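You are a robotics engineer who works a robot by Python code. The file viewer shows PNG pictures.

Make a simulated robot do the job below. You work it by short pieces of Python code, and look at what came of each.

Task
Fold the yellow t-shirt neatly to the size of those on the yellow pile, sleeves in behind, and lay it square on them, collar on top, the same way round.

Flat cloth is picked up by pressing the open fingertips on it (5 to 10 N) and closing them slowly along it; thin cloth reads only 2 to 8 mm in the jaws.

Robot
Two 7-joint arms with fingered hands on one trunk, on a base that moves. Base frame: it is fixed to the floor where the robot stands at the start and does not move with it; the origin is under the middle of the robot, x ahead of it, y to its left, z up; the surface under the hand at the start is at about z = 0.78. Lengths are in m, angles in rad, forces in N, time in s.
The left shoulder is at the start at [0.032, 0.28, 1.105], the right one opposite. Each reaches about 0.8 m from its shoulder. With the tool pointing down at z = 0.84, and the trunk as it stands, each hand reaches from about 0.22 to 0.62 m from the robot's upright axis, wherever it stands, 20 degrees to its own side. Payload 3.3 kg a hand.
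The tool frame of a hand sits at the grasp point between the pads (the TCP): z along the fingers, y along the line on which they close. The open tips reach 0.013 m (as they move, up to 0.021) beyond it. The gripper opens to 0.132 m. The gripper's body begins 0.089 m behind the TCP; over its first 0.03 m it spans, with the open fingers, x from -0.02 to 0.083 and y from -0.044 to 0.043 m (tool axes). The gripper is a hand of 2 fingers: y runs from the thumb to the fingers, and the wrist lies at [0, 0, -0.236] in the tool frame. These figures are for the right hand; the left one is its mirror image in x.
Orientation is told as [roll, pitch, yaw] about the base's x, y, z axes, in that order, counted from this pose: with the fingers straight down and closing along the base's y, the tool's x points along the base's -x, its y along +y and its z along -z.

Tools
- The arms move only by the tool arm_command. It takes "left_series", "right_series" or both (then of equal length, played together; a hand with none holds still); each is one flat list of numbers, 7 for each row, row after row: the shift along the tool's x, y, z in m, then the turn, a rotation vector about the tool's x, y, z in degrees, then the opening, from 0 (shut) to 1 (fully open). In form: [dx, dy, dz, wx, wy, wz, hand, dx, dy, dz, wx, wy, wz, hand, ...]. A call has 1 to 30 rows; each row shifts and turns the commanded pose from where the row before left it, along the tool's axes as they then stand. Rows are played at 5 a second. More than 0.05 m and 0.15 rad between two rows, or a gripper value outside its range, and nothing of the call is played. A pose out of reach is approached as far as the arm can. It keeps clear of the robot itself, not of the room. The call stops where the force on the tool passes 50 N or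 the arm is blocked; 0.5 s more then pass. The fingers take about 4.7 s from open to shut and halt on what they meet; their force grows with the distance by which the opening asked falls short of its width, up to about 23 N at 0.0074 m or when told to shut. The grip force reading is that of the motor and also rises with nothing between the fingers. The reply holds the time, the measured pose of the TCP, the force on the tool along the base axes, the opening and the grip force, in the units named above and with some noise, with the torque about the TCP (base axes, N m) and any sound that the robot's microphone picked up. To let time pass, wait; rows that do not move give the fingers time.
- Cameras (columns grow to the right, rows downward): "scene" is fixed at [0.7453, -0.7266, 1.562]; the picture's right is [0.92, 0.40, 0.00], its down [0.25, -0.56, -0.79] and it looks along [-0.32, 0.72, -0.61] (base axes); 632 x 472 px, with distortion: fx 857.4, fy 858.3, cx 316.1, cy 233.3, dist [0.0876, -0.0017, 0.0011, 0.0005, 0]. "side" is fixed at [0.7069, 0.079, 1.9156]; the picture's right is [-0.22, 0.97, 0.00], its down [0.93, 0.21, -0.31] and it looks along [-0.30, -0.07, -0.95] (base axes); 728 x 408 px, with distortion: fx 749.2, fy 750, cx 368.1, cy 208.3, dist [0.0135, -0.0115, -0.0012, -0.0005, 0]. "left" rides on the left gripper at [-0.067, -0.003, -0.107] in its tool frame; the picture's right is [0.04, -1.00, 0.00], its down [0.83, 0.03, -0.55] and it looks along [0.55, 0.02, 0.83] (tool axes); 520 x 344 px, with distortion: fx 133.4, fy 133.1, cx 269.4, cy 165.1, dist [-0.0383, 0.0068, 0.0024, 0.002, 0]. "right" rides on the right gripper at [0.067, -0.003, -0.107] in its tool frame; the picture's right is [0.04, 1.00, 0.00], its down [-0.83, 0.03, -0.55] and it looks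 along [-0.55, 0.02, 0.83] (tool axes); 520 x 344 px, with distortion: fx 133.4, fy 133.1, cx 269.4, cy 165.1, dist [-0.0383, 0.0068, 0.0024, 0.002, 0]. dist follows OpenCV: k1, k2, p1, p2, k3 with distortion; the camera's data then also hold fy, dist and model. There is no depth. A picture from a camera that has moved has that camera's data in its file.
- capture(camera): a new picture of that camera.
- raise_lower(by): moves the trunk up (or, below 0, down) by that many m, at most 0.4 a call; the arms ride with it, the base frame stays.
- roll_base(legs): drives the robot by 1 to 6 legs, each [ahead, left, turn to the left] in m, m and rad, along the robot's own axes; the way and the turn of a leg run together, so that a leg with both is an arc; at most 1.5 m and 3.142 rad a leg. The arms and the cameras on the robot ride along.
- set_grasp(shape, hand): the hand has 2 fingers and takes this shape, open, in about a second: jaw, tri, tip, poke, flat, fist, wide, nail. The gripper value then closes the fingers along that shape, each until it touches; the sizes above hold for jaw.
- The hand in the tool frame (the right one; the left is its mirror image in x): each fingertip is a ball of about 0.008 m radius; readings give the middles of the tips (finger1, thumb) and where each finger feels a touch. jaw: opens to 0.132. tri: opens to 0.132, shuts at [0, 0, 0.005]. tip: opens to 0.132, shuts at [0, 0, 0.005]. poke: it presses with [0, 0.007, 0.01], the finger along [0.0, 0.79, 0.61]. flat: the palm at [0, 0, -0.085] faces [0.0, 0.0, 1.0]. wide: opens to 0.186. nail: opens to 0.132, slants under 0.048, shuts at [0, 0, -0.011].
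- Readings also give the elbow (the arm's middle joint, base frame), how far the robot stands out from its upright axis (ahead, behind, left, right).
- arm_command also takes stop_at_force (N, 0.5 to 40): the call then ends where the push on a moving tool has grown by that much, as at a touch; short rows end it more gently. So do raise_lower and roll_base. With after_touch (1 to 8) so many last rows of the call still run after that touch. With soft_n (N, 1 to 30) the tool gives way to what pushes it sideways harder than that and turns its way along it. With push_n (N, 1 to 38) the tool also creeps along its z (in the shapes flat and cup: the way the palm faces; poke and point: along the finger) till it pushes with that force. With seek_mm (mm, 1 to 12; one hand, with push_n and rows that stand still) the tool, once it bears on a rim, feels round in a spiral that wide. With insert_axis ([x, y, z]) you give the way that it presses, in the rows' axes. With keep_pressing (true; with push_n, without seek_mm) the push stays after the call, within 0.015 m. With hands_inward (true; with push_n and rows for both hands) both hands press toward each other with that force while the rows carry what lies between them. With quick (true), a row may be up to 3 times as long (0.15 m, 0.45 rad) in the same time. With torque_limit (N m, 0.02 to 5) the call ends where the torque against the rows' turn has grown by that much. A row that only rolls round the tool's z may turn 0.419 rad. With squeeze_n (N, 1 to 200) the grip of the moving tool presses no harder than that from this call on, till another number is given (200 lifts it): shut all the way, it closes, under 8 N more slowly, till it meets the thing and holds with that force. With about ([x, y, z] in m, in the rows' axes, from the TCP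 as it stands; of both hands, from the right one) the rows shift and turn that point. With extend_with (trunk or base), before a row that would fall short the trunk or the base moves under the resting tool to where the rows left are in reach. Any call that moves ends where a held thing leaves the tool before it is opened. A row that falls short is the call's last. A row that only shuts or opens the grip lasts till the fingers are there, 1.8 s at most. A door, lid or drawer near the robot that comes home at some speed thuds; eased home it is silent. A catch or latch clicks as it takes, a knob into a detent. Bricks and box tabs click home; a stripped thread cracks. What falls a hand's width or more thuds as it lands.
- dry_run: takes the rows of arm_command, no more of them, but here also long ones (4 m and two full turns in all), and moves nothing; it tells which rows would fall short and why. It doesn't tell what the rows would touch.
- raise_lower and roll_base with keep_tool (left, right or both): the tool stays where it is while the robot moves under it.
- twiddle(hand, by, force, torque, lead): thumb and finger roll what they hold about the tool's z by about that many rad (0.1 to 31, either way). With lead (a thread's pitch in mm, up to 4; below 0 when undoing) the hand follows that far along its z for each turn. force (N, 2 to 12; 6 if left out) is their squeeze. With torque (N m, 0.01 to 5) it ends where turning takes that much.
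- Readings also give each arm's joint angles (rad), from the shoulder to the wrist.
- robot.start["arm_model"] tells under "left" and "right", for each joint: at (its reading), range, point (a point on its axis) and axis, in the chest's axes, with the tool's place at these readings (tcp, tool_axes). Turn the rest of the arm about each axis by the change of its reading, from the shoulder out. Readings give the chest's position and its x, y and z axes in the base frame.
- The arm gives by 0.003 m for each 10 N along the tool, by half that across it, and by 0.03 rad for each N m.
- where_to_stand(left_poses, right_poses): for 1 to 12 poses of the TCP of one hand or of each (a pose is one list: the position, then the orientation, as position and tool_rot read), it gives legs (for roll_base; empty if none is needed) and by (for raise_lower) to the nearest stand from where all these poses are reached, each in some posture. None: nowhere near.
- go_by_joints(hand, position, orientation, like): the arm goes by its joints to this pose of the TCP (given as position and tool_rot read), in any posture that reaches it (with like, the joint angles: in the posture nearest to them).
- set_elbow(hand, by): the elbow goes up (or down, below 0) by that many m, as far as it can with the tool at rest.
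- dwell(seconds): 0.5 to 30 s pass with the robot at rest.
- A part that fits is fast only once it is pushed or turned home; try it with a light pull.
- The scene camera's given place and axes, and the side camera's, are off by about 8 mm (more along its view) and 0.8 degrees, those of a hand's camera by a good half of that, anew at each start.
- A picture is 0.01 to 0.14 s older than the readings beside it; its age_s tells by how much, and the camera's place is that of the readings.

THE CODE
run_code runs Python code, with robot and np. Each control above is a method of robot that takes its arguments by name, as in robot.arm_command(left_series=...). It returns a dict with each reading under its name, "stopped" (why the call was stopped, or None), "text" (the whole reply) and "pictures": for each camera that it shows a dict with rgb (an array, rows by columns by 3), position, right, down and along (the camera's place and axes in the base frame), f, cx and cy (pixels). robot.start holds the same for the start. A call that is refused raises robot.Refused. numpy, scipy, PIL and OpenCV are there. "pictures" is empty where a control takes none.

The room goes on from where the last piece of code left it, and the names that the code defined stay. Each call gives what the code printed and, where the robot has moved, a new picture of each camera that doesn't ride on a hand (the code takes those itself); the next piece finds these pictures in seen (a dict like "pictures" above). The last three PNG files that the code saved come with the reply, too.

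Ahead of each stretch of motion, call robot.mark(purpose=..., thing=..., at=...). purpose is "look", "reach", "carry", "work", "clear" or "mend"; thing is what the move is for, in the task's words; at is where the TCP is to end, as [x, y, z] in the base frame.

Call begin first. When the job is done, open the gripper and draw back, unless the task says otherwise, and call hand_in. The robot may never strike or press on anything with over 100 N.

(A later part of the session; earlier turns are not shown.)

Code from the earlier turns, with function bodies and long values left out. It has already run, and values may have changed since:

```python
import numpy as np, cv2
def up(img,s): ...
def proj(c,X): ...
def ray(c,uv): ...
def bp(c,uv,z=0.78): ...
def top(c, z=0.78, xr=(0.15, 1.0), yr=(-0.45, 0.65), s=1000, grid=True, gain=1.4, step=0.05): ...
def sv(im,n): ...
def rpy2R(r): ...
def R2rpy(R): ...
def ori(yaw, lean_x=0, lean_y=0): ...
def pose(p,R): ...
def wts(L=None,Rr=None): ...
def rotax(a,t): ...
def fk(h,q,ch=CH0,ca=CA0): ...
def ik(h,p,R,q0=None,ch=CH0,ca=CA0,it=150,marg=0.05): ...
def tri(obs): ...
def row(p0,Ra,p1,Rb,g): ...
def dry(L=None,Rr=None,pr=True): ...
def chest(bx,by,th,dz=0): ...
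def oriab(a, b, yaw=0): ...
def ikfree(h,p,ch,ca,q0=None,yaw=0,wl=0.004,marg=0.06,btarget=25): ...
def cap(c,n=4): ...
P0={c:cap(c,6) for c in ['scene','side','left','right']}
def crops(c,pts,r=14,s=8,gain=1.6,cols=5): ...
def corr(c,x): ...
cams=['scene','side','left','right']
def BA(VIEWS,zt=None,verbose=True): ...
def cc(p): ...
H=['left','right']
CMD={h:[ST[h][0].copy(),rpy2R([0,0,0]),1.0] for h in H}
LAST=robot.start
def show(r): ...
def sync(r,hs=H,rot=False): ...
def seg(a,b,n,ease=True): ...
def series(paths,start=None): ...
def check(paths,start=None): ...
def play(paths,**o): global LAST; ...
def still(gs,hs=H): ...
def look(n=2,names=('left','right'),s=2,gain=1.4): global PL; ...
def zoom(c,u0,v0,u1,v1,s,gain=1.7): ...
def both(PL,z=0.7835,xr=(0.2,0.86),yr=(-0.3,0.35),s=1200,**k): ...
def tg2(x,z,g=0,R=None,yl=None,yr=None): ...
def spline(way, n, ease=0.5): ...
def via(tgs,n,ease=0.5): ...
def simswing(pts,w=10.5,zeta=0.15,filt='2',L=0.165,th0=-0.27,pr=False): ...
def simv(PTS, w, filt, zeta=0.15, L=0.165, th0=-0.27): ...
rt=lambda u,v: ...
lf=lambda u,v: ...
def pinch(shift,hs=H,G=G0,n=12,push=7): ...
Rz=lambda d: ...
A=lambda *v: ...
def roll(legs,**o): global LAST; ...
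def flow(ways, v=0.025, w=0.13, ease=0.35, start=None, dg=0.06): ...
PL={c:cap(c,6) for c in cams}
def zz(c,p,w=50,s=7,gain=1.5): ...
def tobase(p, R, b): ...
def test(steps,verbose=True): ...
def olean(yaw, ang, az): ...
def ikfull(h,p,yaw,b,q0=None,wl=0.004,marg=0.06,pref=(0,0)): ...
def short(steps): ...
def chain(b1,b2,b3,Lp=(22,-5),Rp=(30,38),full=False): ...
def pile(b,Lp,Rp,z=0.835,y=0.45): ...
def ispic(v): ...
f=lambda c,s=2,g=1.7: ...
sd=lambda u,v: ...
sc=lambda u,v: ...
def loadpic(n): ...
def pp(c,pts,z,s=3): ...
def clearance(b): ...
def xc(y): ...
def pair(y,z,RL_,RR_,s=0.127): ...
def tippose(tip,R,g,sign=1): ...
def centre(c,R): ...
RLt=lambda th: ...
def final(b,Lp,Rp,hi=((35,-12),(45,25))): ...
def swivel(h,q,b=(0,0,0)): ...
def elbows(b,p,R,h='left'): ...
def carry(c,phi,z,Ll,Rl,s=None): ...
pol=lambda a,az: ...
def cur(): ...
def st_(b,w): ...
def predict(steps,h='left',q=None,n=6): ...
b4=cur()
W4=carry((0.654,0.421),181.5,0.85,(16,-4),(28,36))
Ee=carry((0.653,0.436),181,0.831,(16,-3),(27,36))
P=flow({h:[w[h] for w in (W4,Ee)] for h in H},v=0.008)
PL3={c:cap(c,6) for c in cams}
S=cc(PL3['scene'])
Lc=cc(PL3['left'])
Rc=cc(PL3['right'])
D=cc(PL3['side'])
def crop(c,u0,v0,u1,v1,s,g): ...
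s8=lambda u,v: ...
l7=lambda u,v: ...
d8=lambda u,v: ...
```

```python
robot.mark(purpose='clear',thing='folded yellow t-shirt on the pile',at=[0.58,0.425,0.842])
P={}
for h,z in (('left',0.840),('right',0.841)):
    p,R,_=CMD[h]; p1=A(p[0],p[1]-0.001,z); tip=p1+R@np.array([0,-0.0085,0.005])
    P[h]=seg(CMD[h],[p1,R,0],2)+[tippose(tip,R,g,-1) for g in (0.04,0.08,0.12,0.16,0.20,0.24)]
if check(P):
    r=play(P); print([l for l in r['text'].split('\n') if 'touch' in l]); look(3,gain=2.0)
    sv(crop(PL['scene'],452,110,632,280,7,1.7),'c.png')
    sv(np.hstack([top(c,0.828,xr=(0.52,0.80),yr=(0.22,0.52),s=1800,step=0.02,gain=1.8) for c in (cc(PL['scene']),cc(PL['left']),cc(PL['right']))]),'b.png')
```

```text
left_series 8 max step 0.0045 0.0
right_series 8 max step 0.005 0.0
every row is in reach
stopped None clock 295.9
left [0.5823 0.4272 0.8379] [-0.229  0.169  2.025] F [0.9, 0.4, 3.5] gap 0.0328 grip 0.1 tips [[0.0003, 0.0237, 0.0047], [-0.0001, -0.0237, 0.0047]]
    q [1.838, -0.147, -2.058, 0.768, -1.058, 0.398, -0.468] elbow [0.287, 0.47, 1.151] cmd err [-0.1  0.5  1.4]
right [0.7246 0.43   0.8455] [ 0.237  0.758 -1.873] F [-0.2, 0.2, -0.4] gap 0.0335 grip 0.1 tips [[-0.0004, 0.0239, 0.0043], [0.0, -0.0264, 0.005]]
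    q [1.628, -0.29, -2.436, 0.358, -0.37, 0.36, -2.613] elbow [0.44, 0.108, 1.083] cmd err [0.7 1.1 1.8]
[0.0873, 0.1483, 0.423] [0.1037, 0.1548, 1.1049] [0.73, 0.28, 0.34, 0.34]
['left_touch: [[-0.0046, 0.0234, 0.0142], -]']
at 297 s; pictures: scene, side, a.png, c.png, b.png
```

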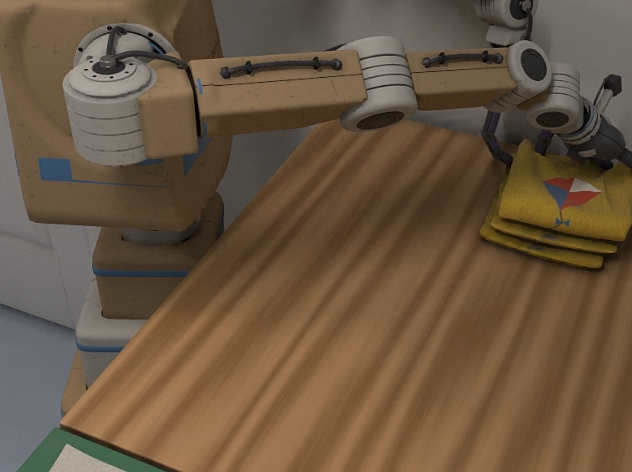

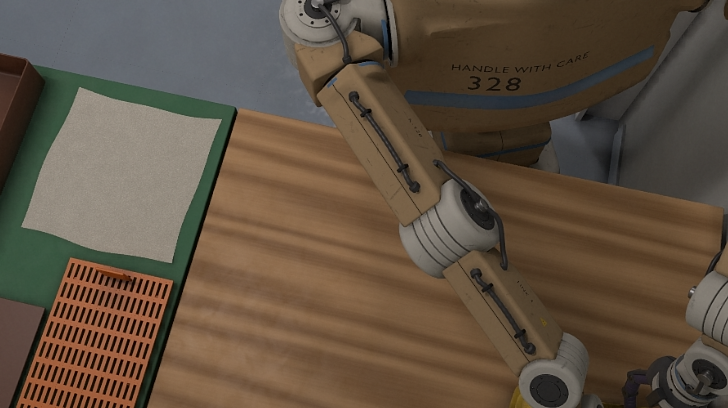

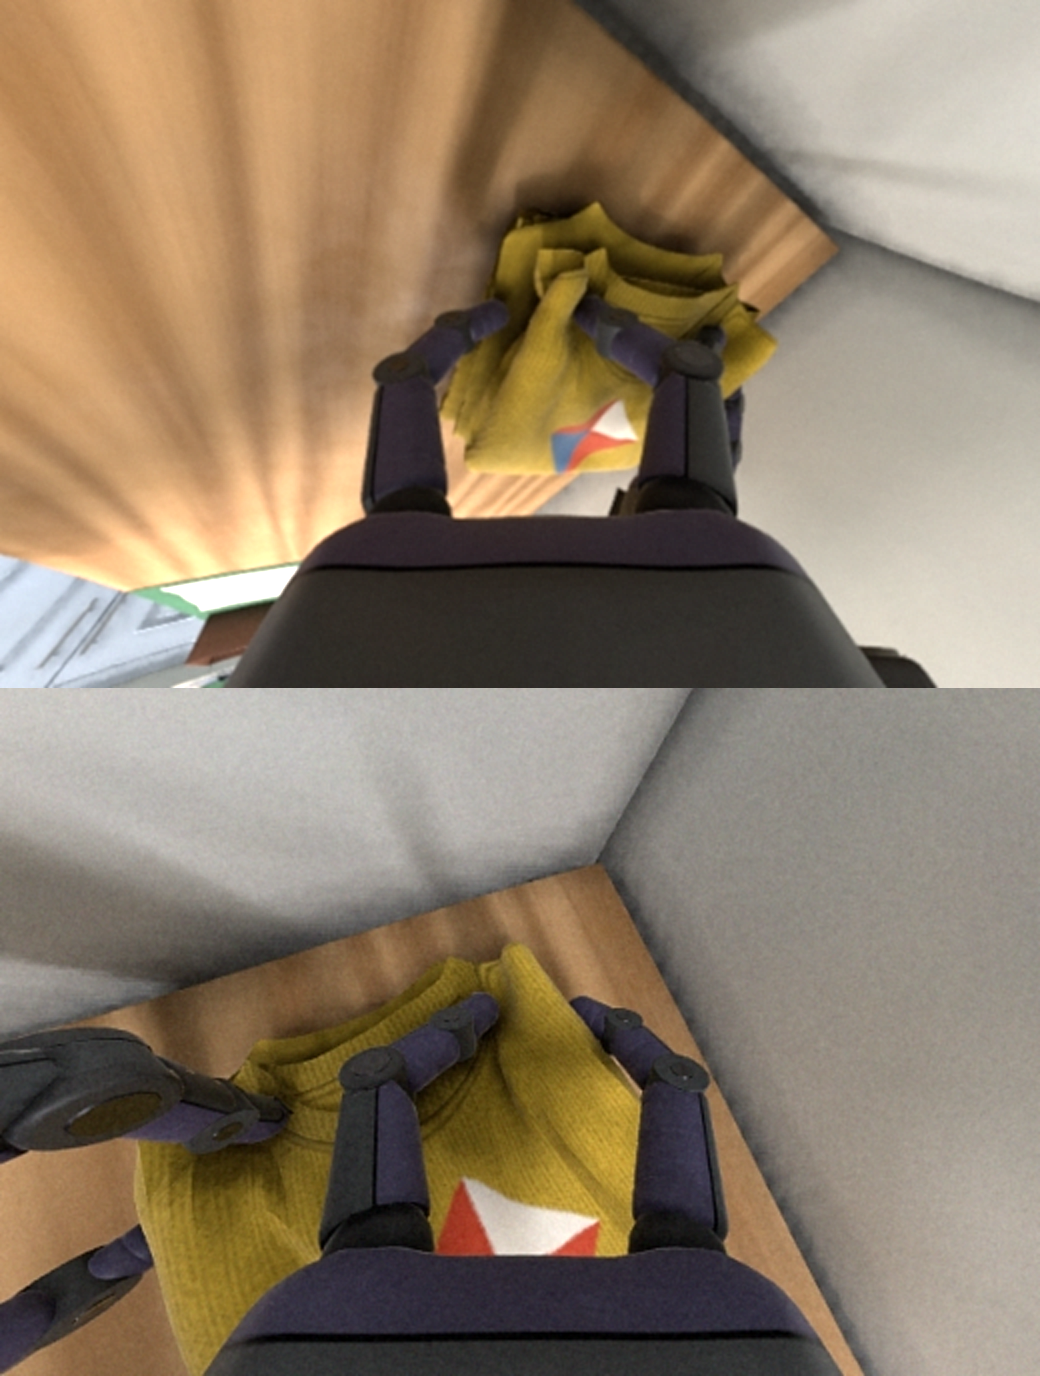

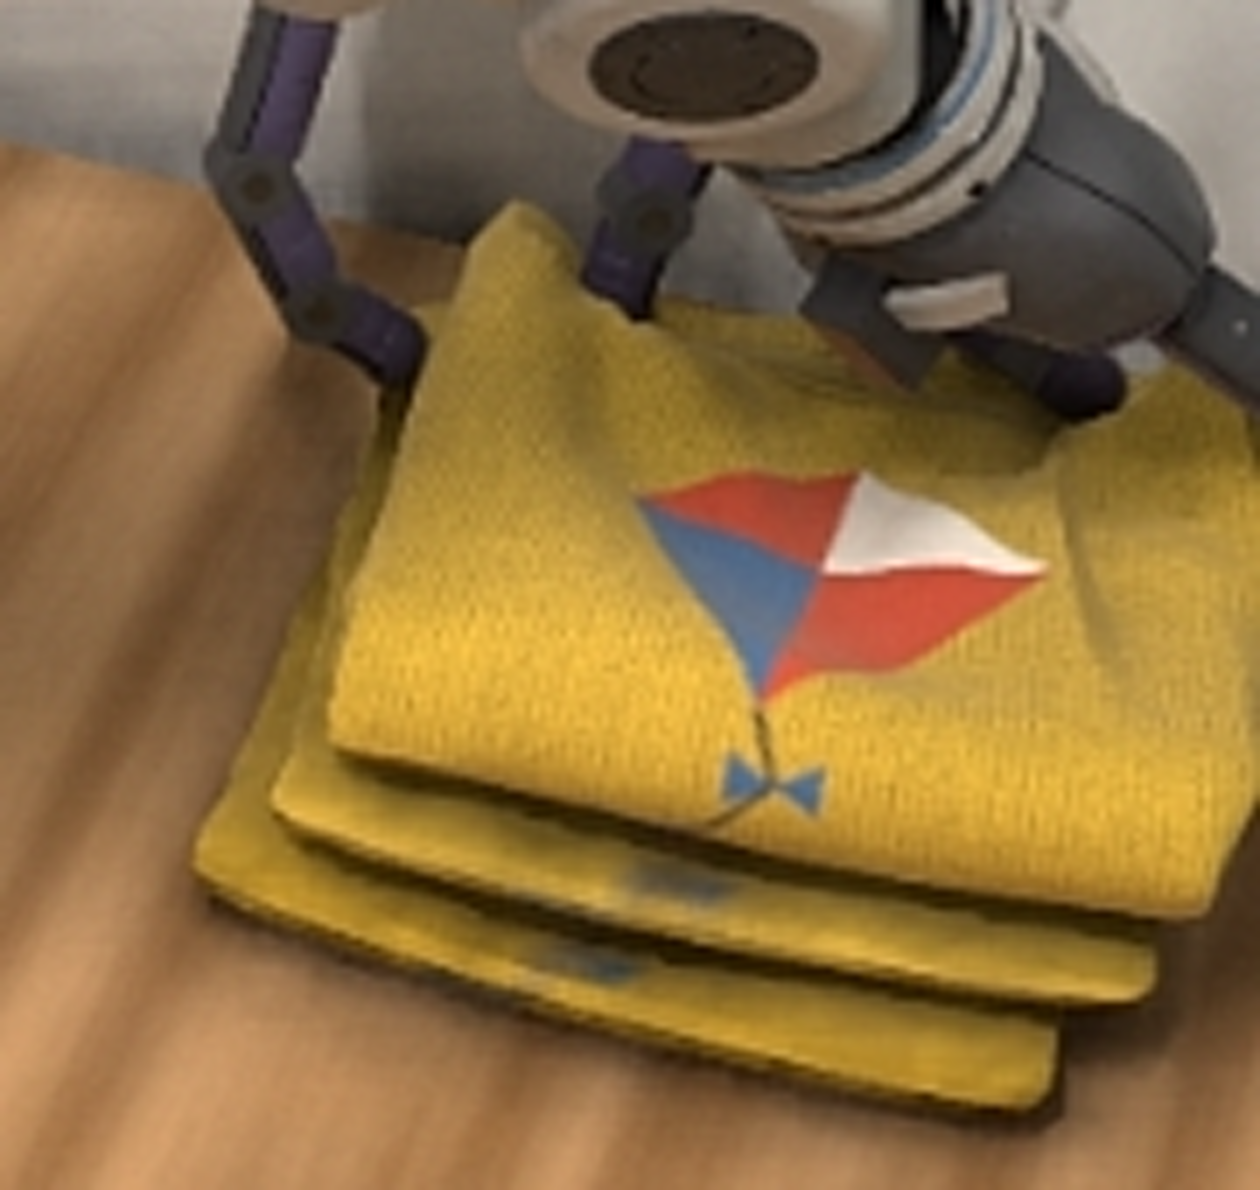

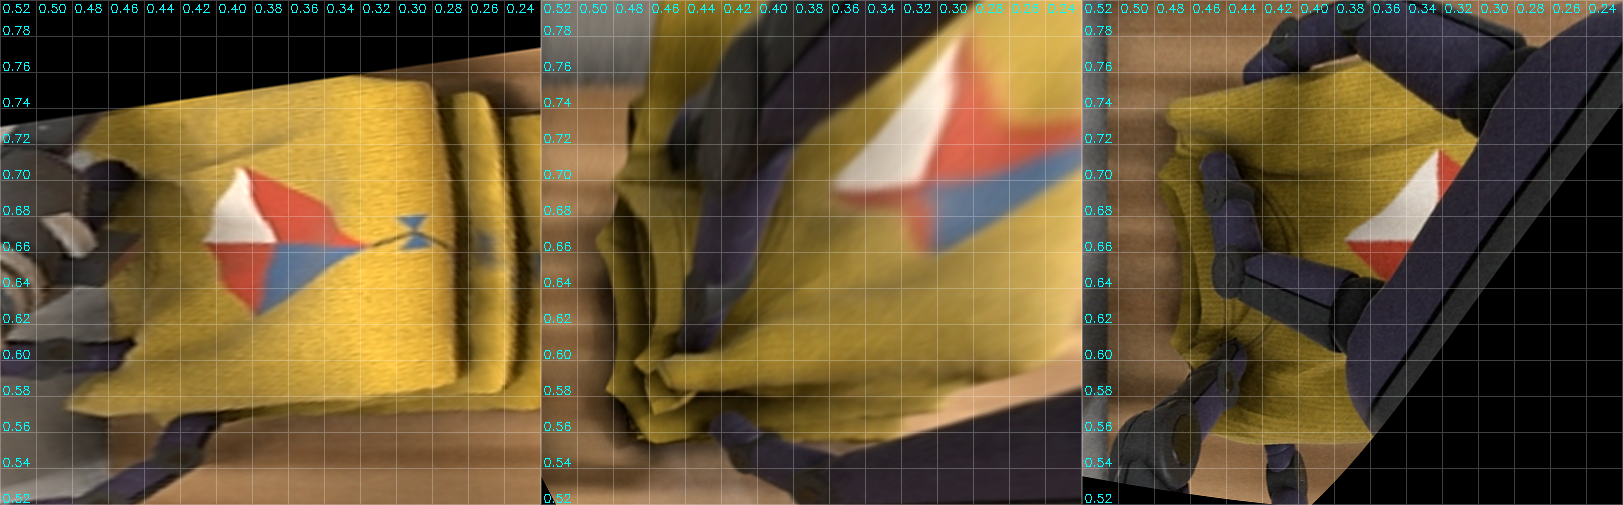

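```python
b4=cur()
tl=CMD['left'][0]+CMD['left'][1]@np.array([0,-0.0243,0.005]); tr=CMD['right'][0]+CMD['right'][1]@np.array([0,-0.0243,0.005]); print(tl,tr)
BL=[tippose(A(0.590,0.440,0.841),ori(112,8,1),0.22,-1),tippose(A(0.562,0.442,0.839),ori(106,0,2),0.2,-1),tippose(A(0.548,0.438,0.845),ori(104,-3,2),0.2,-1)]
BR=[tippose(A(0.712,0.439,0.840),ori(247,31,37),0.22,-1),tippose(A(0.727,0.433,0.840),ori(247,36,38),0.2,-1),tippose(A(0.733,0.424,0.850),ori(247,38,38),0.2,-1)]
for w in BL+BR: print(np.round(w[0],3),np.round(w[0]+w[1]@[0,0.0085+0.066*w[2],0.005],3))
print([p[0] for p in predict([(b4,{'left':w}) for w in BL])])
P=flow({'left':BL,'right':BR},v=0.008,w=0.05)
ok=check(P)
```

```text
[0.6046601  0.43763719 0.83707882] [0.70468156 0.44260399 0.83603044]
[0.568 0.431 0.843] [0.548 0.423 0.835]
[0.541 0.436 0.844] [0.52  0.43  0.839]
[0.527 0.433 0.851] [0.506 0.427 0.847]
[0.729 0.425 0.848] [0.751 0.418 0.85 ]
[0.742 0.42  0.849] [0.763 0.412 0.852]
[0.748 0.41  0.86 ] [0.768 0.402 0.863]
[0.42, 0.42, 0.419]
left_series 11 max step 0.0082 0.049
right_series 11 max step 0.0061 0.024
left hand would fall short: row 4, 5, 7, 8, 9, 10, 11 (row 4: the arm would meet the robot's body; short by 0.004 m and 0.035 rad; the last pose is in reach with the trunk moved by 0.1 m; with extend_with the robot looks for a place from which the rows are in reach)
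at 297 s; pictures: scene, side
```

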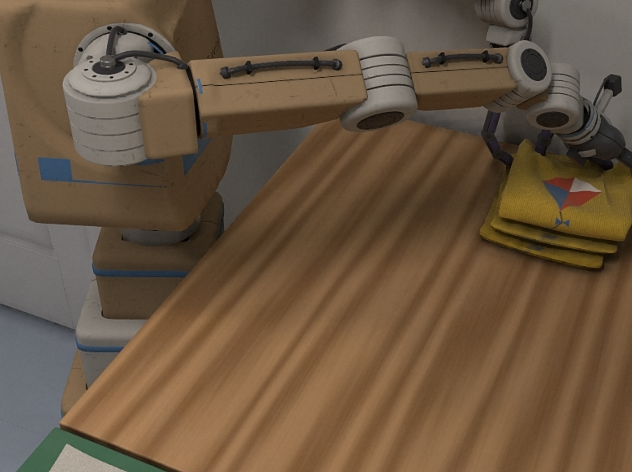

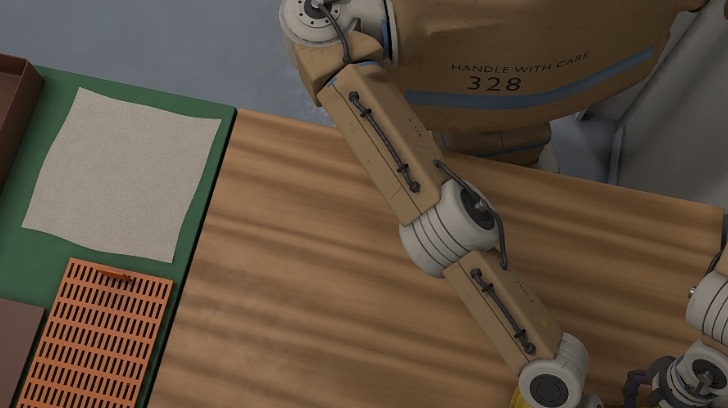

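```python
BL=[tippose(A(0.590,0.440,0.841),ori(112,10.5,-1),0.22,-1),tippose(A(0.562,0.442,0.839),ori(106,3.5,0),0.2,-1),tippose(A(0.548,0.438,0.845),ori(104,0.5,-0.5),0.2,-1)]
print([p[0] for p in predict([(b4,{'left':w}) for w in BL])],[np.round(w[0]-0.236*w[1][:,2],3) for w in BL])
P=flow({'left':BL,'right':BR},v=0.008,w=0.05)
if check(P):
    robot.mark(purpose='work',thing='folded yellow t-shirt, smooth the shoulder corners',at=[0.527,0.433,0.851])
    r=play(P); look(3,gain=2.0)
    sv(crop(PL['scene'],452,110,632,280,7,1.7),'c.png')
    sv(np.hstack([top(c,0.833,xr=(0.52,0.80),yr=(0.22,0.52),s=1800,step=0.02,gain=1.8) for c in (cc(PL['scene']),cc(PL['left']),cc(PL['right']))]),'b.png')
```

```text
[0.429, 0.42, 0.42] [array([0.525, 0.436, 1.074]), array([0.526, 0.436, 1.078]), array([0.525, 0.435, 1.086])]
left_series 10 max step 0.0082 0.045
right_series 10 max step 0.0061 0.024
every row is in reach
stopped None clock 299.6
left [0.5266 0.433  0.8496] [-0.009  0.01   1.812] F [-0.2, -0.1, 0.0] gap 0.0274 grip 0.1 tips [[0.0005, 0.021, 0.0052], [0.0001, -0.022, 0.0051]]
    q [1.974, -0.291, -2.508, 0.78, -0.923, 0.932, -0.506] elbow [0.286, 0.434, 1.177] cmd err [-0.3  0.2 -0.3]
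right [0.7478 0.4093 0.8611] [ 0.469  0.848 -1.761] F [-0.6, 0.1, -0.5] gap 0.0266 grip 0.0 tips [[0.0002, 0.0219, 0.0051], [0.0003, -0.0215, 0.0049]]
    q [1.74, -0.127, -2.368, 0.782, -0.33, -0.07, -2.63] elbow [0.47, 0.073, 1.117] cmd err [ 0.  -1.   1.6]
[0.0873, 0.1484, 0.423] [0.1039, 0.1546, 1.1055] [0.74, 0.28, 0.34, 0.34]
at 300 s; pictures: scene, side, a.png, c.png, b.png
```

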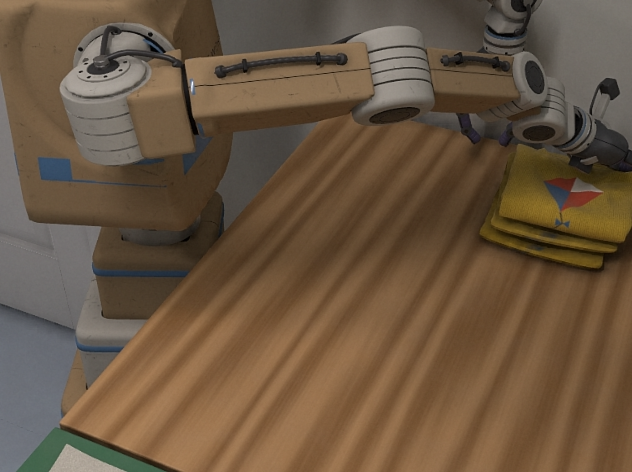

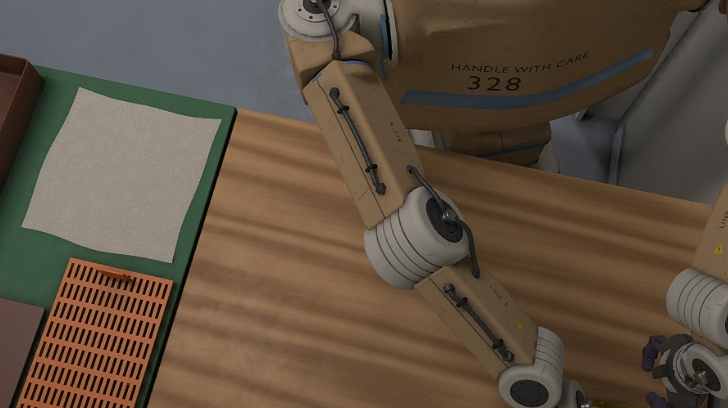

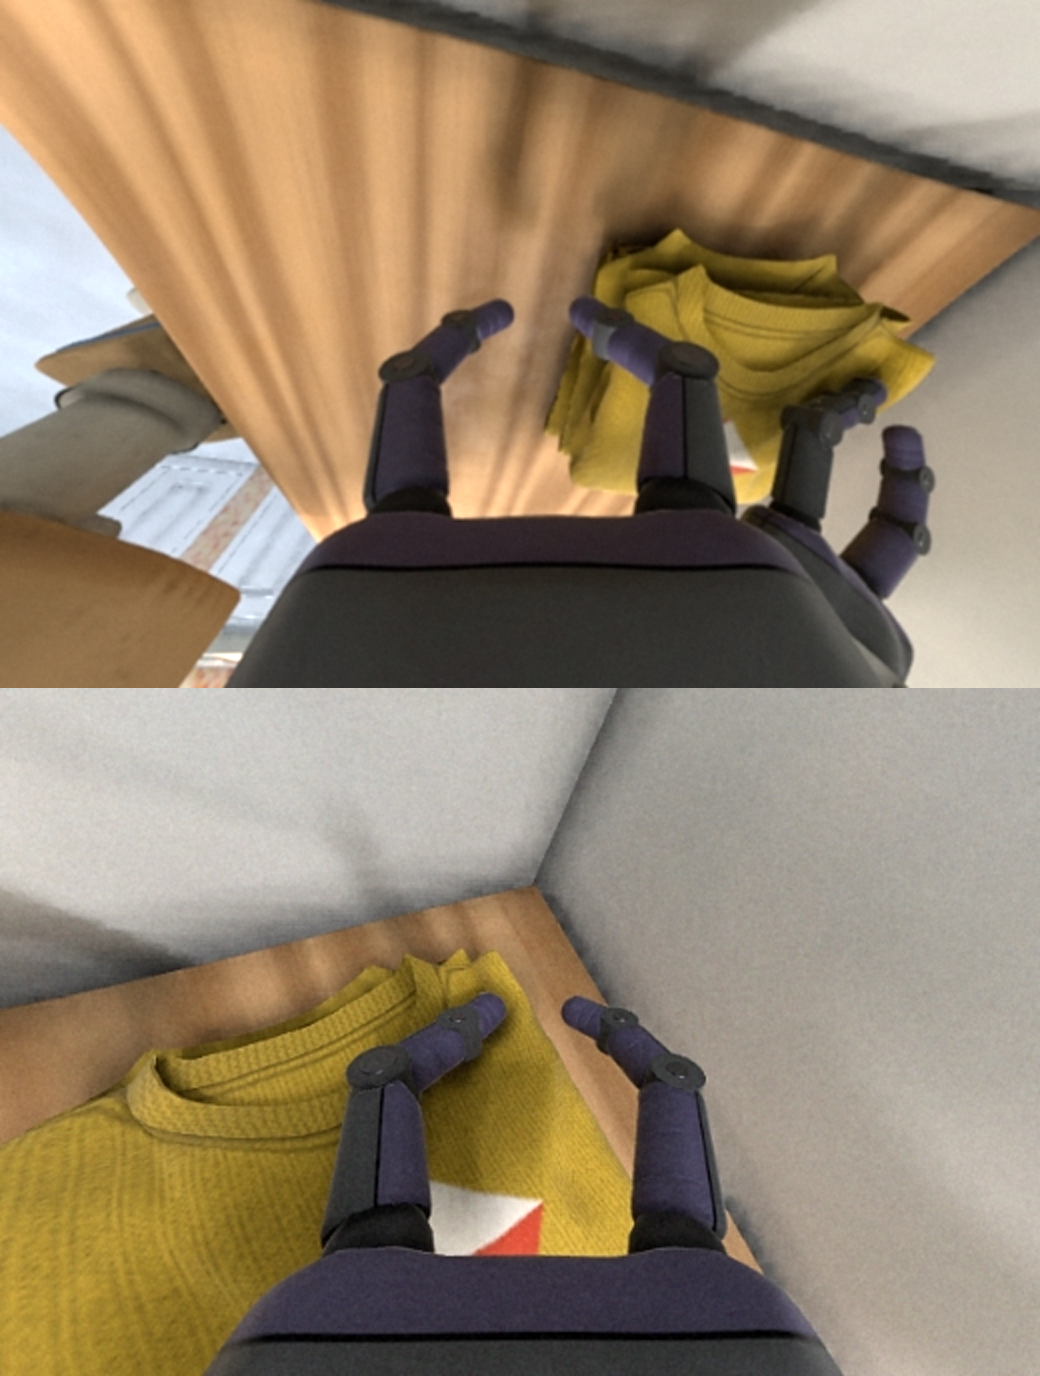

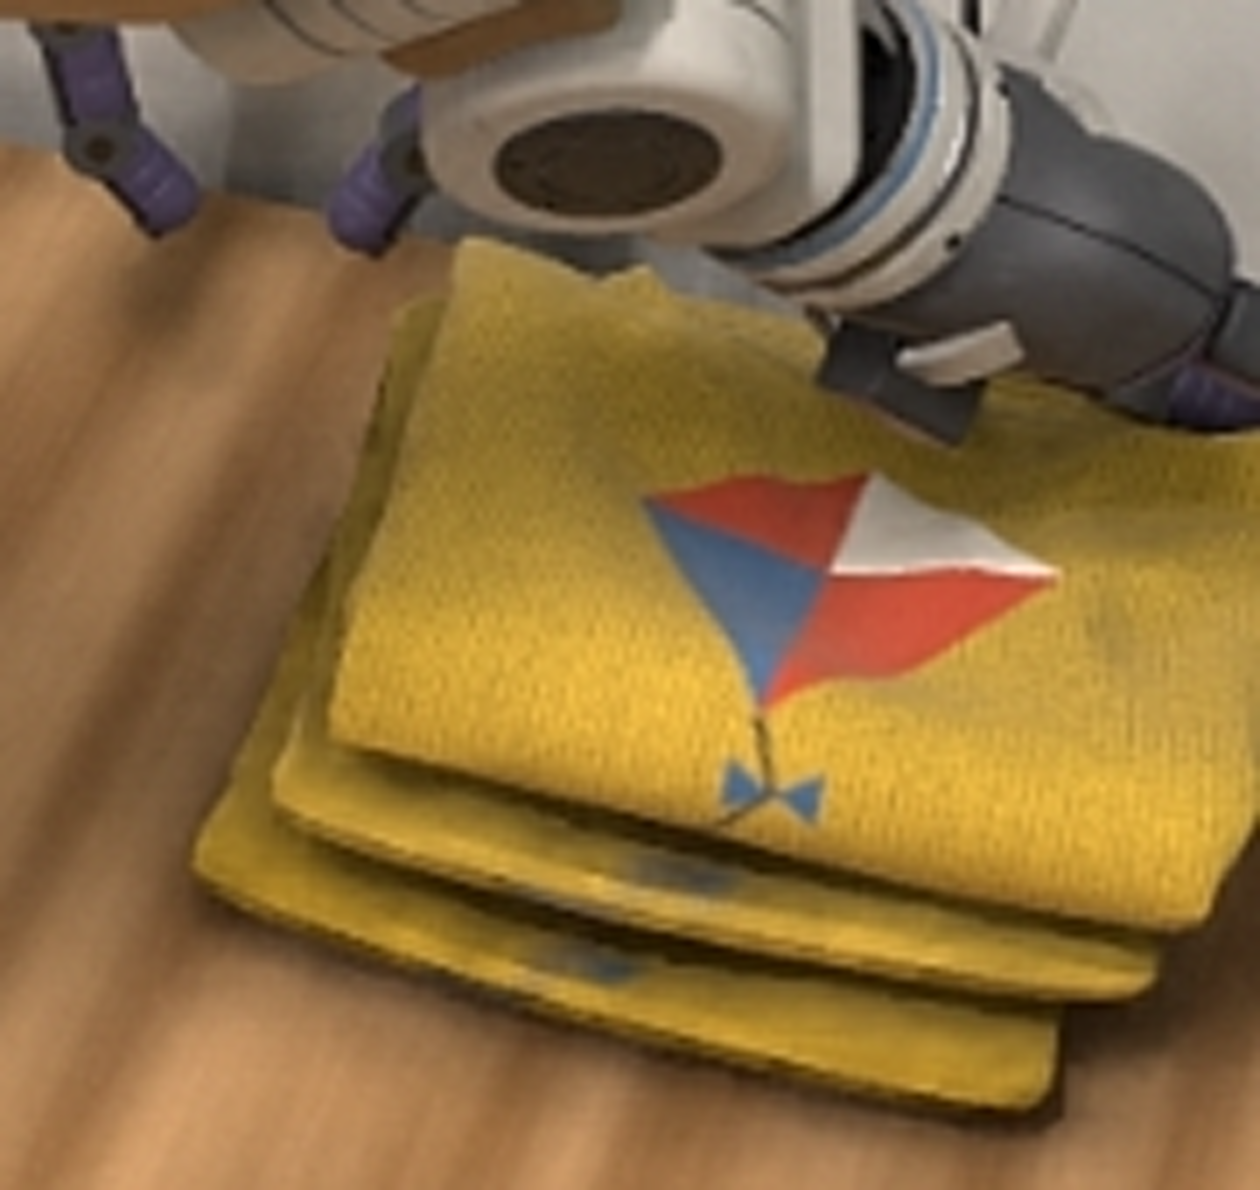

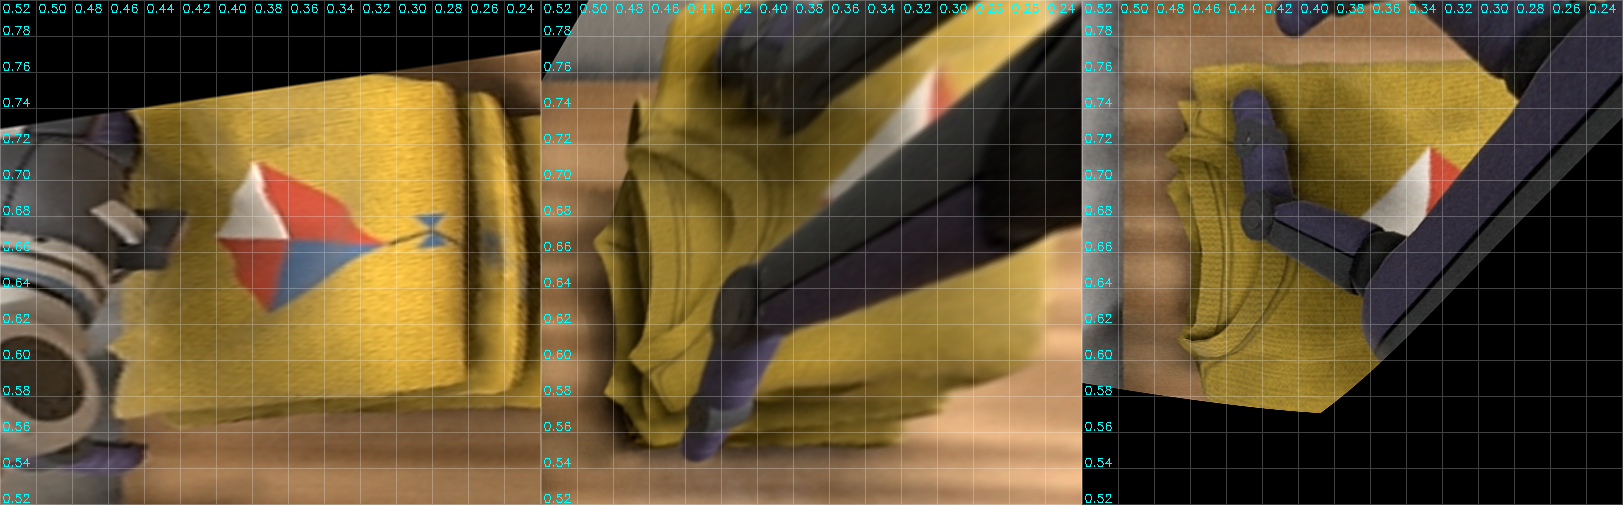

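```python
print(CMD)
print(cur())
print(LAST['text'])
```

```text
{'left': [array([0.52690155, 0.43279333, 0.84986169]), array([[ 0.24187574, -0.97026799,  0.00872642],
       [-0.97024957, -0.24194963, -0.00872642],
       [ 0.01057833, -0.0063561 , -0.99992385]]), 0.2], 'right': [array([0.74777573, 0.41032191, 0.85951197]), array([[ 0.12287759,  0.812285  ,  0.57017031],
       [ 0.65265131, -0.49895098,  0.57017031],
       [ 0.74762782,  0.30206125, -0.59144877]]), 0.2]}
(0.0873, 0.1484, np.float64(24.236114734033823))
clock: 299.6
left_position: [0.5266, 0.433, 0.8496]
left_tool_rot: [-0.009, 0.01, 1.812]
left_force: [-0.2, -0.1, 0.0]
left_ft_torque: [0.0, -0.02, -0.01]
left_finger_gap: 0.0274
left_grip_force: 0.1
left_shape: jaw
left_fingertips: [[0.0005, 0.021, 0.0052], [0.0001, -0.022, 0.0051]]
left_joint angles: [1.974, -0.291, -2.508, 0.78, -0.923, 0.932, -0.506]
left_elbow: [0.286, 0.434, 1.177]
right_position: [0.7478, 0.4093, 0.8611]
right_tool_rot: [0.469, 0.848, -1.761]
right_force: [-0.6, 0.1, -0.5]
right_ft_torque: [0.01, -0.12, -0.06]
right_finger_gap: 0.0266
right_grip_force: 0.0
right_shape: jaw
right_fingertips: [[0.0002, 0.0219, 0.0051], [0.0003, -0.0215, 0.0049]]
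right_joint angles: [1.74, -0.127, -2.368, 0.782, -0.33, -0.07, -2.63]
right_elbow: [0.47, 0.073, 1.117]
left joints allow a turn about the tool's z of: [2.443, 0.0]
right joints allow a turn about the tool's z of: [5.236, -0.524]
trunk travel left (down, up): [-0.387, 0.374]
robot x, y, heading: [0.0873, 0.1484, 0.423]
stands out: [0.74, 0.28, 0.34, 0.34]
chest position: [0.1039, 0.1546, 1.1055]
chest axes: [[0.9114, 0.4068, -0.0627], [-0.4076, 0.9132, 0.0002], [0.0574, 0.0254, 0.998]]
at 300 s; pictures: none, as the robot has not moved
```

```python
PL=look(3)
sv(both(PL,z=0.835,xr=(0.5,0.85),yr=(0.18,0.56),s=2000,gain=1.2),'b.png')
sv(np.hstack([top(cc(P0['scene']),0.815,xr=(0.5,0.85),yr=(0.18,0.56),s=2000,gain=1.2),top(cc(P0['side']),0.815,xr=(0.5,0.85),yr=(0.18,0.56),s=2000,gain=1.2)]),'c.png')
```

```text
at 300 s; pictures: a.png, b.png, c.png
```

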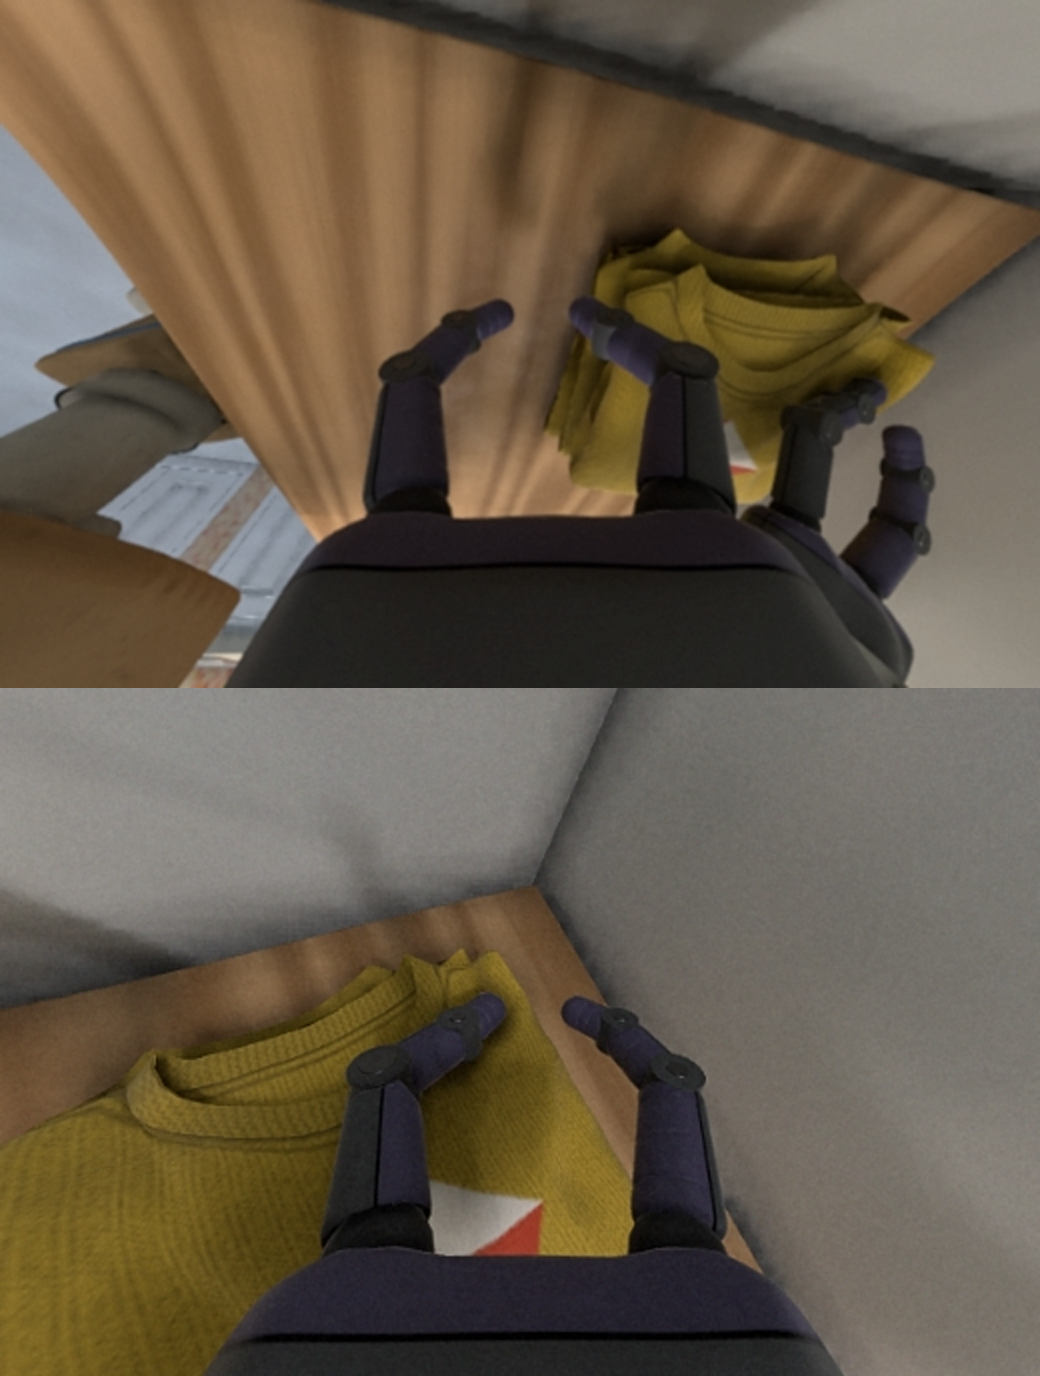

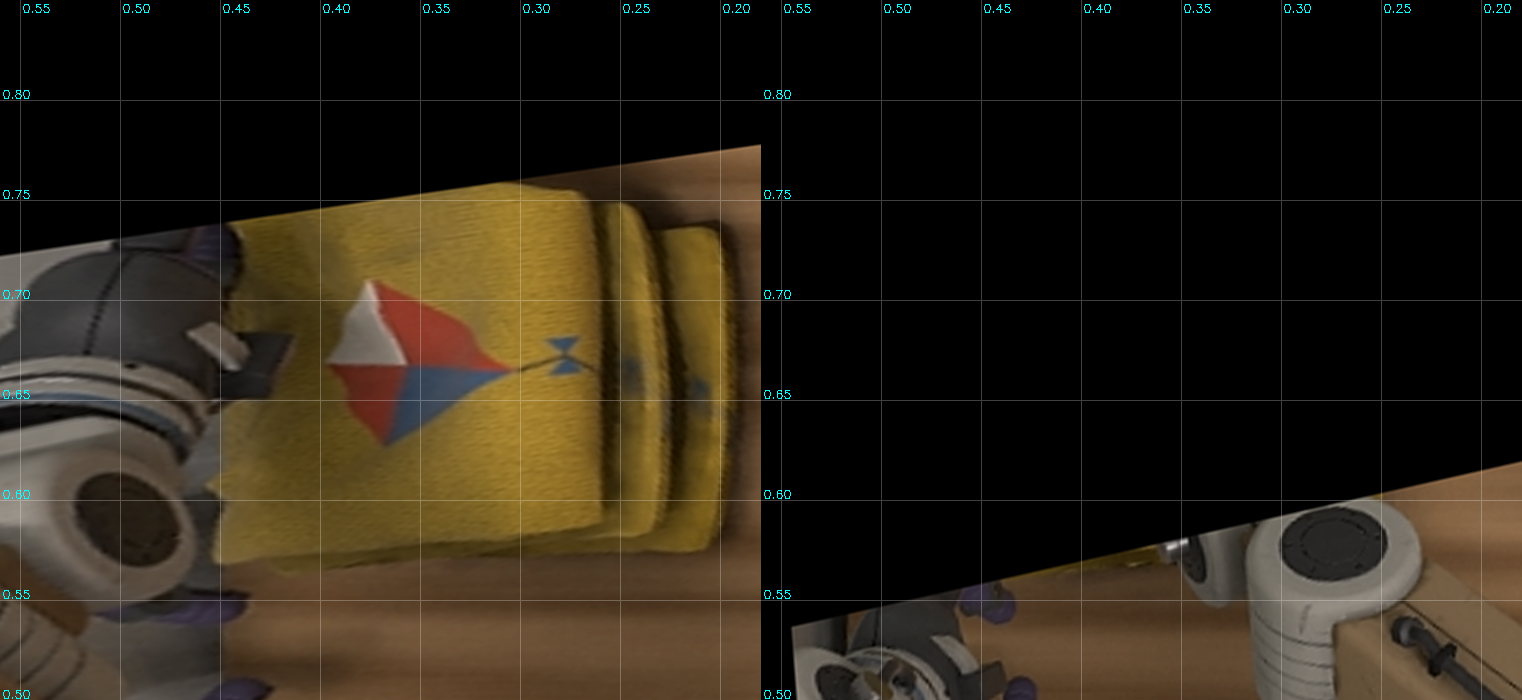

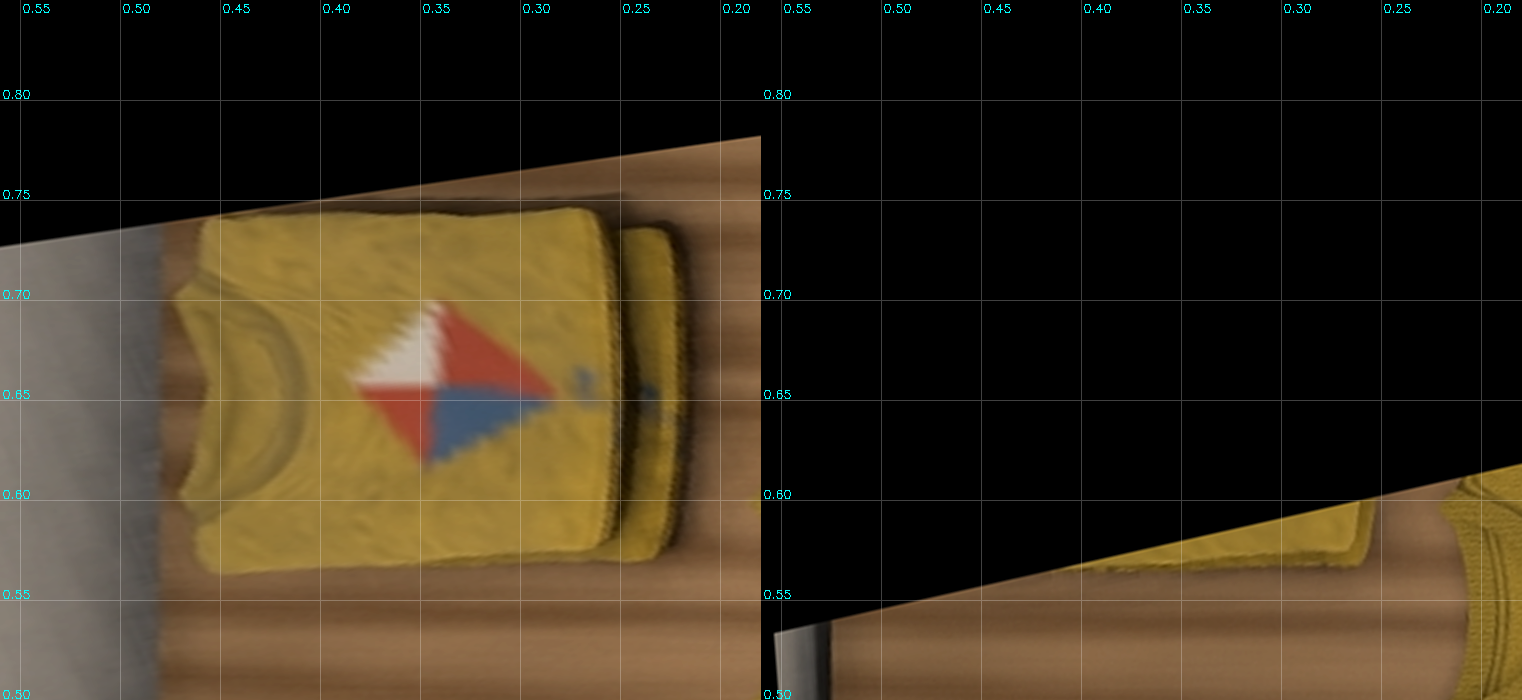

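```python
b=cur()
for p,R in [((0.527,0.433,0.95),ori(104,0,0)),((0.54,0.42,0.96),ori(100,15,5)),((0.56,0.43,0.96),ori(95,25,10)),((0.55,0.40,0.97),ori(90,20,0)),((0.50,0.36,0.96),ori(90,5,0)),((0.50,0.38,0.96),ori(70,10,0))]:
    print(p,predict([(b,{'left':[np.array(p),R,0.5]})]))
print([clearance((b[0]-d*np.cos(np.radians(b[2])),b[1]-d*np.sin(np.radians(b[2])),b[2])) for d in (0,0.05,0.1,0.15)])
print(robot.start['text'][:1500] if 'text' in robot.start else robot.start.keys())
```

```text
(0.527, 0.433, 0.95) [(0.419, -0.33, 0.7, -5.0, np.float64(0.0135))]
(0.54, 0.42, 0.96) [(0.446, -0.18, 1.09, 19.0, np.float64(0.0001))]
(0.56, 0.43, 0.96) [(0.458, -0.13, 1.28, 24.0, np.float64(0.0))]
(0.55, 0.4, 0.97) [(0.466, -0.11, 1.2, 26.0, np.float64(0.0002))]
(0.5, 0.36, 0.96) [(0.414, -0.29, 1.05, 14.0, np.float64(0.0001))]
(0.5, 0.38, 0.96) [(0.447, -0.16, 1.28, 20.0, np.float64(0.0001))]
[[np.float64(0.098), np.float64(0.068)], [np.float64(0.098), np.float64(0.11)], [np.float64(0.107), np.float64(0.155)], [np.float64(0.128), np.float64(0.201)]]
clock: 0.0
left_position: [0.376, 0.162, 1.0097]
left_tool_rot: [0.002, 0.002, 0.0]
left_force: [0.0, 0.0, 0.0]
left_ft_torque: [0.0, 0.0, 0.0]
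left_finger_gap: 0.1318
left_grip_force: 0.1
left_shape: jaw
left_fingertips: [[0.0002, 0.0739, 0.0056], [-0.0006, -0.0748, 0.0049]]
left_joint angles: [2.522, 0.243, -2.047, 1.719, -1.227, 0.815, -1.733]
left_elbow: [0.223, 0.326, 1.322]
right_position: [0.3798, -0.1529, 1.0404]
right_tool_rot: [0.002, 0.005, 0.0]
right_force: [0.0, 0.0, 0.0]
right_ft_torque: [0.0, 0.0, 0.0]
right_finger_gap: 0.1318
right_grip_force: 0.1
right_shape: jaw
right_fingertips: [[0.0001, 0.0735, 0.0054], [-0.0004, -0.0731, 0.005]]
right_joint angles: [2.602, 0.168, -2.114, 1.607, -1.216, 0.942, 1.34]
right_elbow: [0.208, -0.305, 1.338]
trunk travel left (down, up): [-0.387, 0.374]
robot x, y, heading: [-0.0008, -0.0019, -0.002]
stands out: [0.47, 0.28, 0.39, 0.37]
chest position: [0.0162, 0.0001, 1.1054]
chest axes: [[0.9981, 0.0, -0.0613], [0.0, 1.0, -0.0001], [0.0613, 0.0001, 0.9981]]
at 300 s; pictures: none, as the robot has not moved
```

```python
ways={'left':[[np.array([0.522,0.425,0.895]),ori(101,3,0),0.3],[np.array([0.48,0.35,0.98]),ori(85,5,0),0.9]],
      'right':[[np.array([0.733,0.396,0.905]),ori(247,37,37),0.3],[np.array([0.63,0.25,1.0]),ori(245,22,25),0.9]]}
print(predict([(b,{'left':w}) for w in ways['left']]))
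paths=flow(ways,v=0.02,w=0.1,dg=0.05)
ok=check(paths)
```

```text
[(0.432, -0.29, 0.77, 7.0, np.float64(0.0002)), (0.422, -0.25, 1.1, 20.0, np.float64(0.0))]
left_series 18 max step 0.0133 0.022
right_series 18 max step 0.0161 0.027
every row is in reach
at 300 s; pictures: scene, side
```

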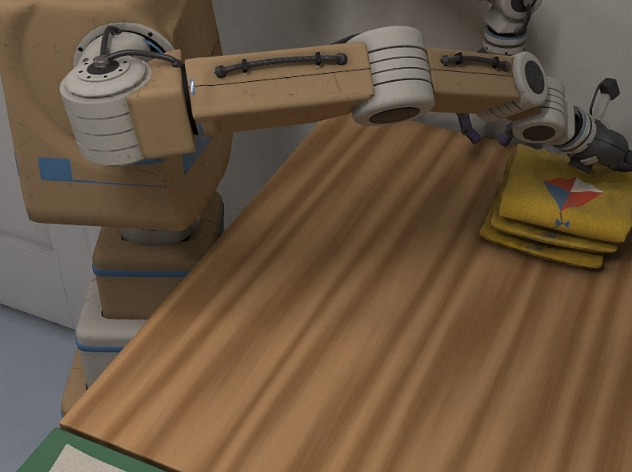

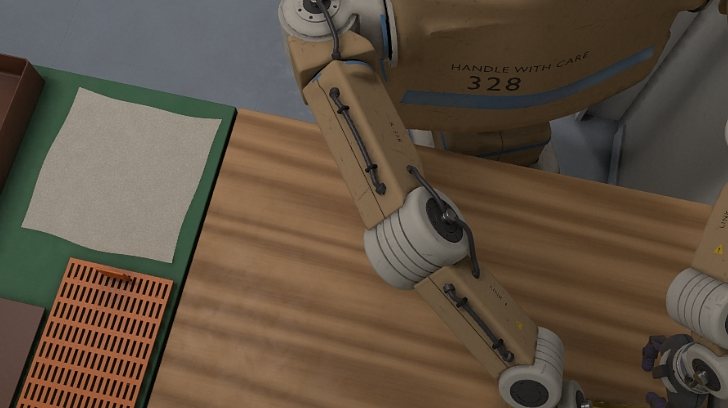

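```python
robot.mark(purpose='clear',thing='yellow t-shirt',at=[0.63,0.25,1.0])
r=play(paths)
print(r['left_elbow'],r['right_elbow'])
PL=look(3)
sv(both(PL,z=0.835,xr=(0.5,0.85),yr=(0.18,0.56),s=2000,gain=1.2),'b.png')
```

```text
stopped None clock 304.4
left [0.4789 0.3505 0.9801] [-0.091 -0.012  1.482] F [-0.1, -0.1, 0.1] gap 0.1184 grip 0.1 tips [[0.0003, 0.067, 0.0055], [-0.0001, -0.0677, 0.0049]]
    q [2.398, -0.216, -2.173, 1.223, -1.016, 0.874, -0.578] elbow [0.231, 0.425, 1.288] cmd err [-1.1  0.5  0.1]
right [0.6286 0.2498 1.0021] [ 0.189  0.557 -1.948] F [-0.5, 0.0, -0.3] gap 0.1192 grip 0.0 tips [[0.0008, 0.0669, 0.0061], [-0.0003, -0.068, 0.0046]]
    q [2.381, 0.33, -2.124, 1.682, -0.841, 0.192, -2.426] elbow [0.458, -0.072, 1.289] cmd err [-1.4 -0.2  2.1]
[0.0873, 0.1483, 0.421] [0.1032, 0.1535, 1.1059] [0.59, 0.29, 0.34, 0.42]
[0.231, 0.425, 1.288] [0.458, -0.072, 1.289]
at 304 s; pictures: scene, side, a.png, b.png
```

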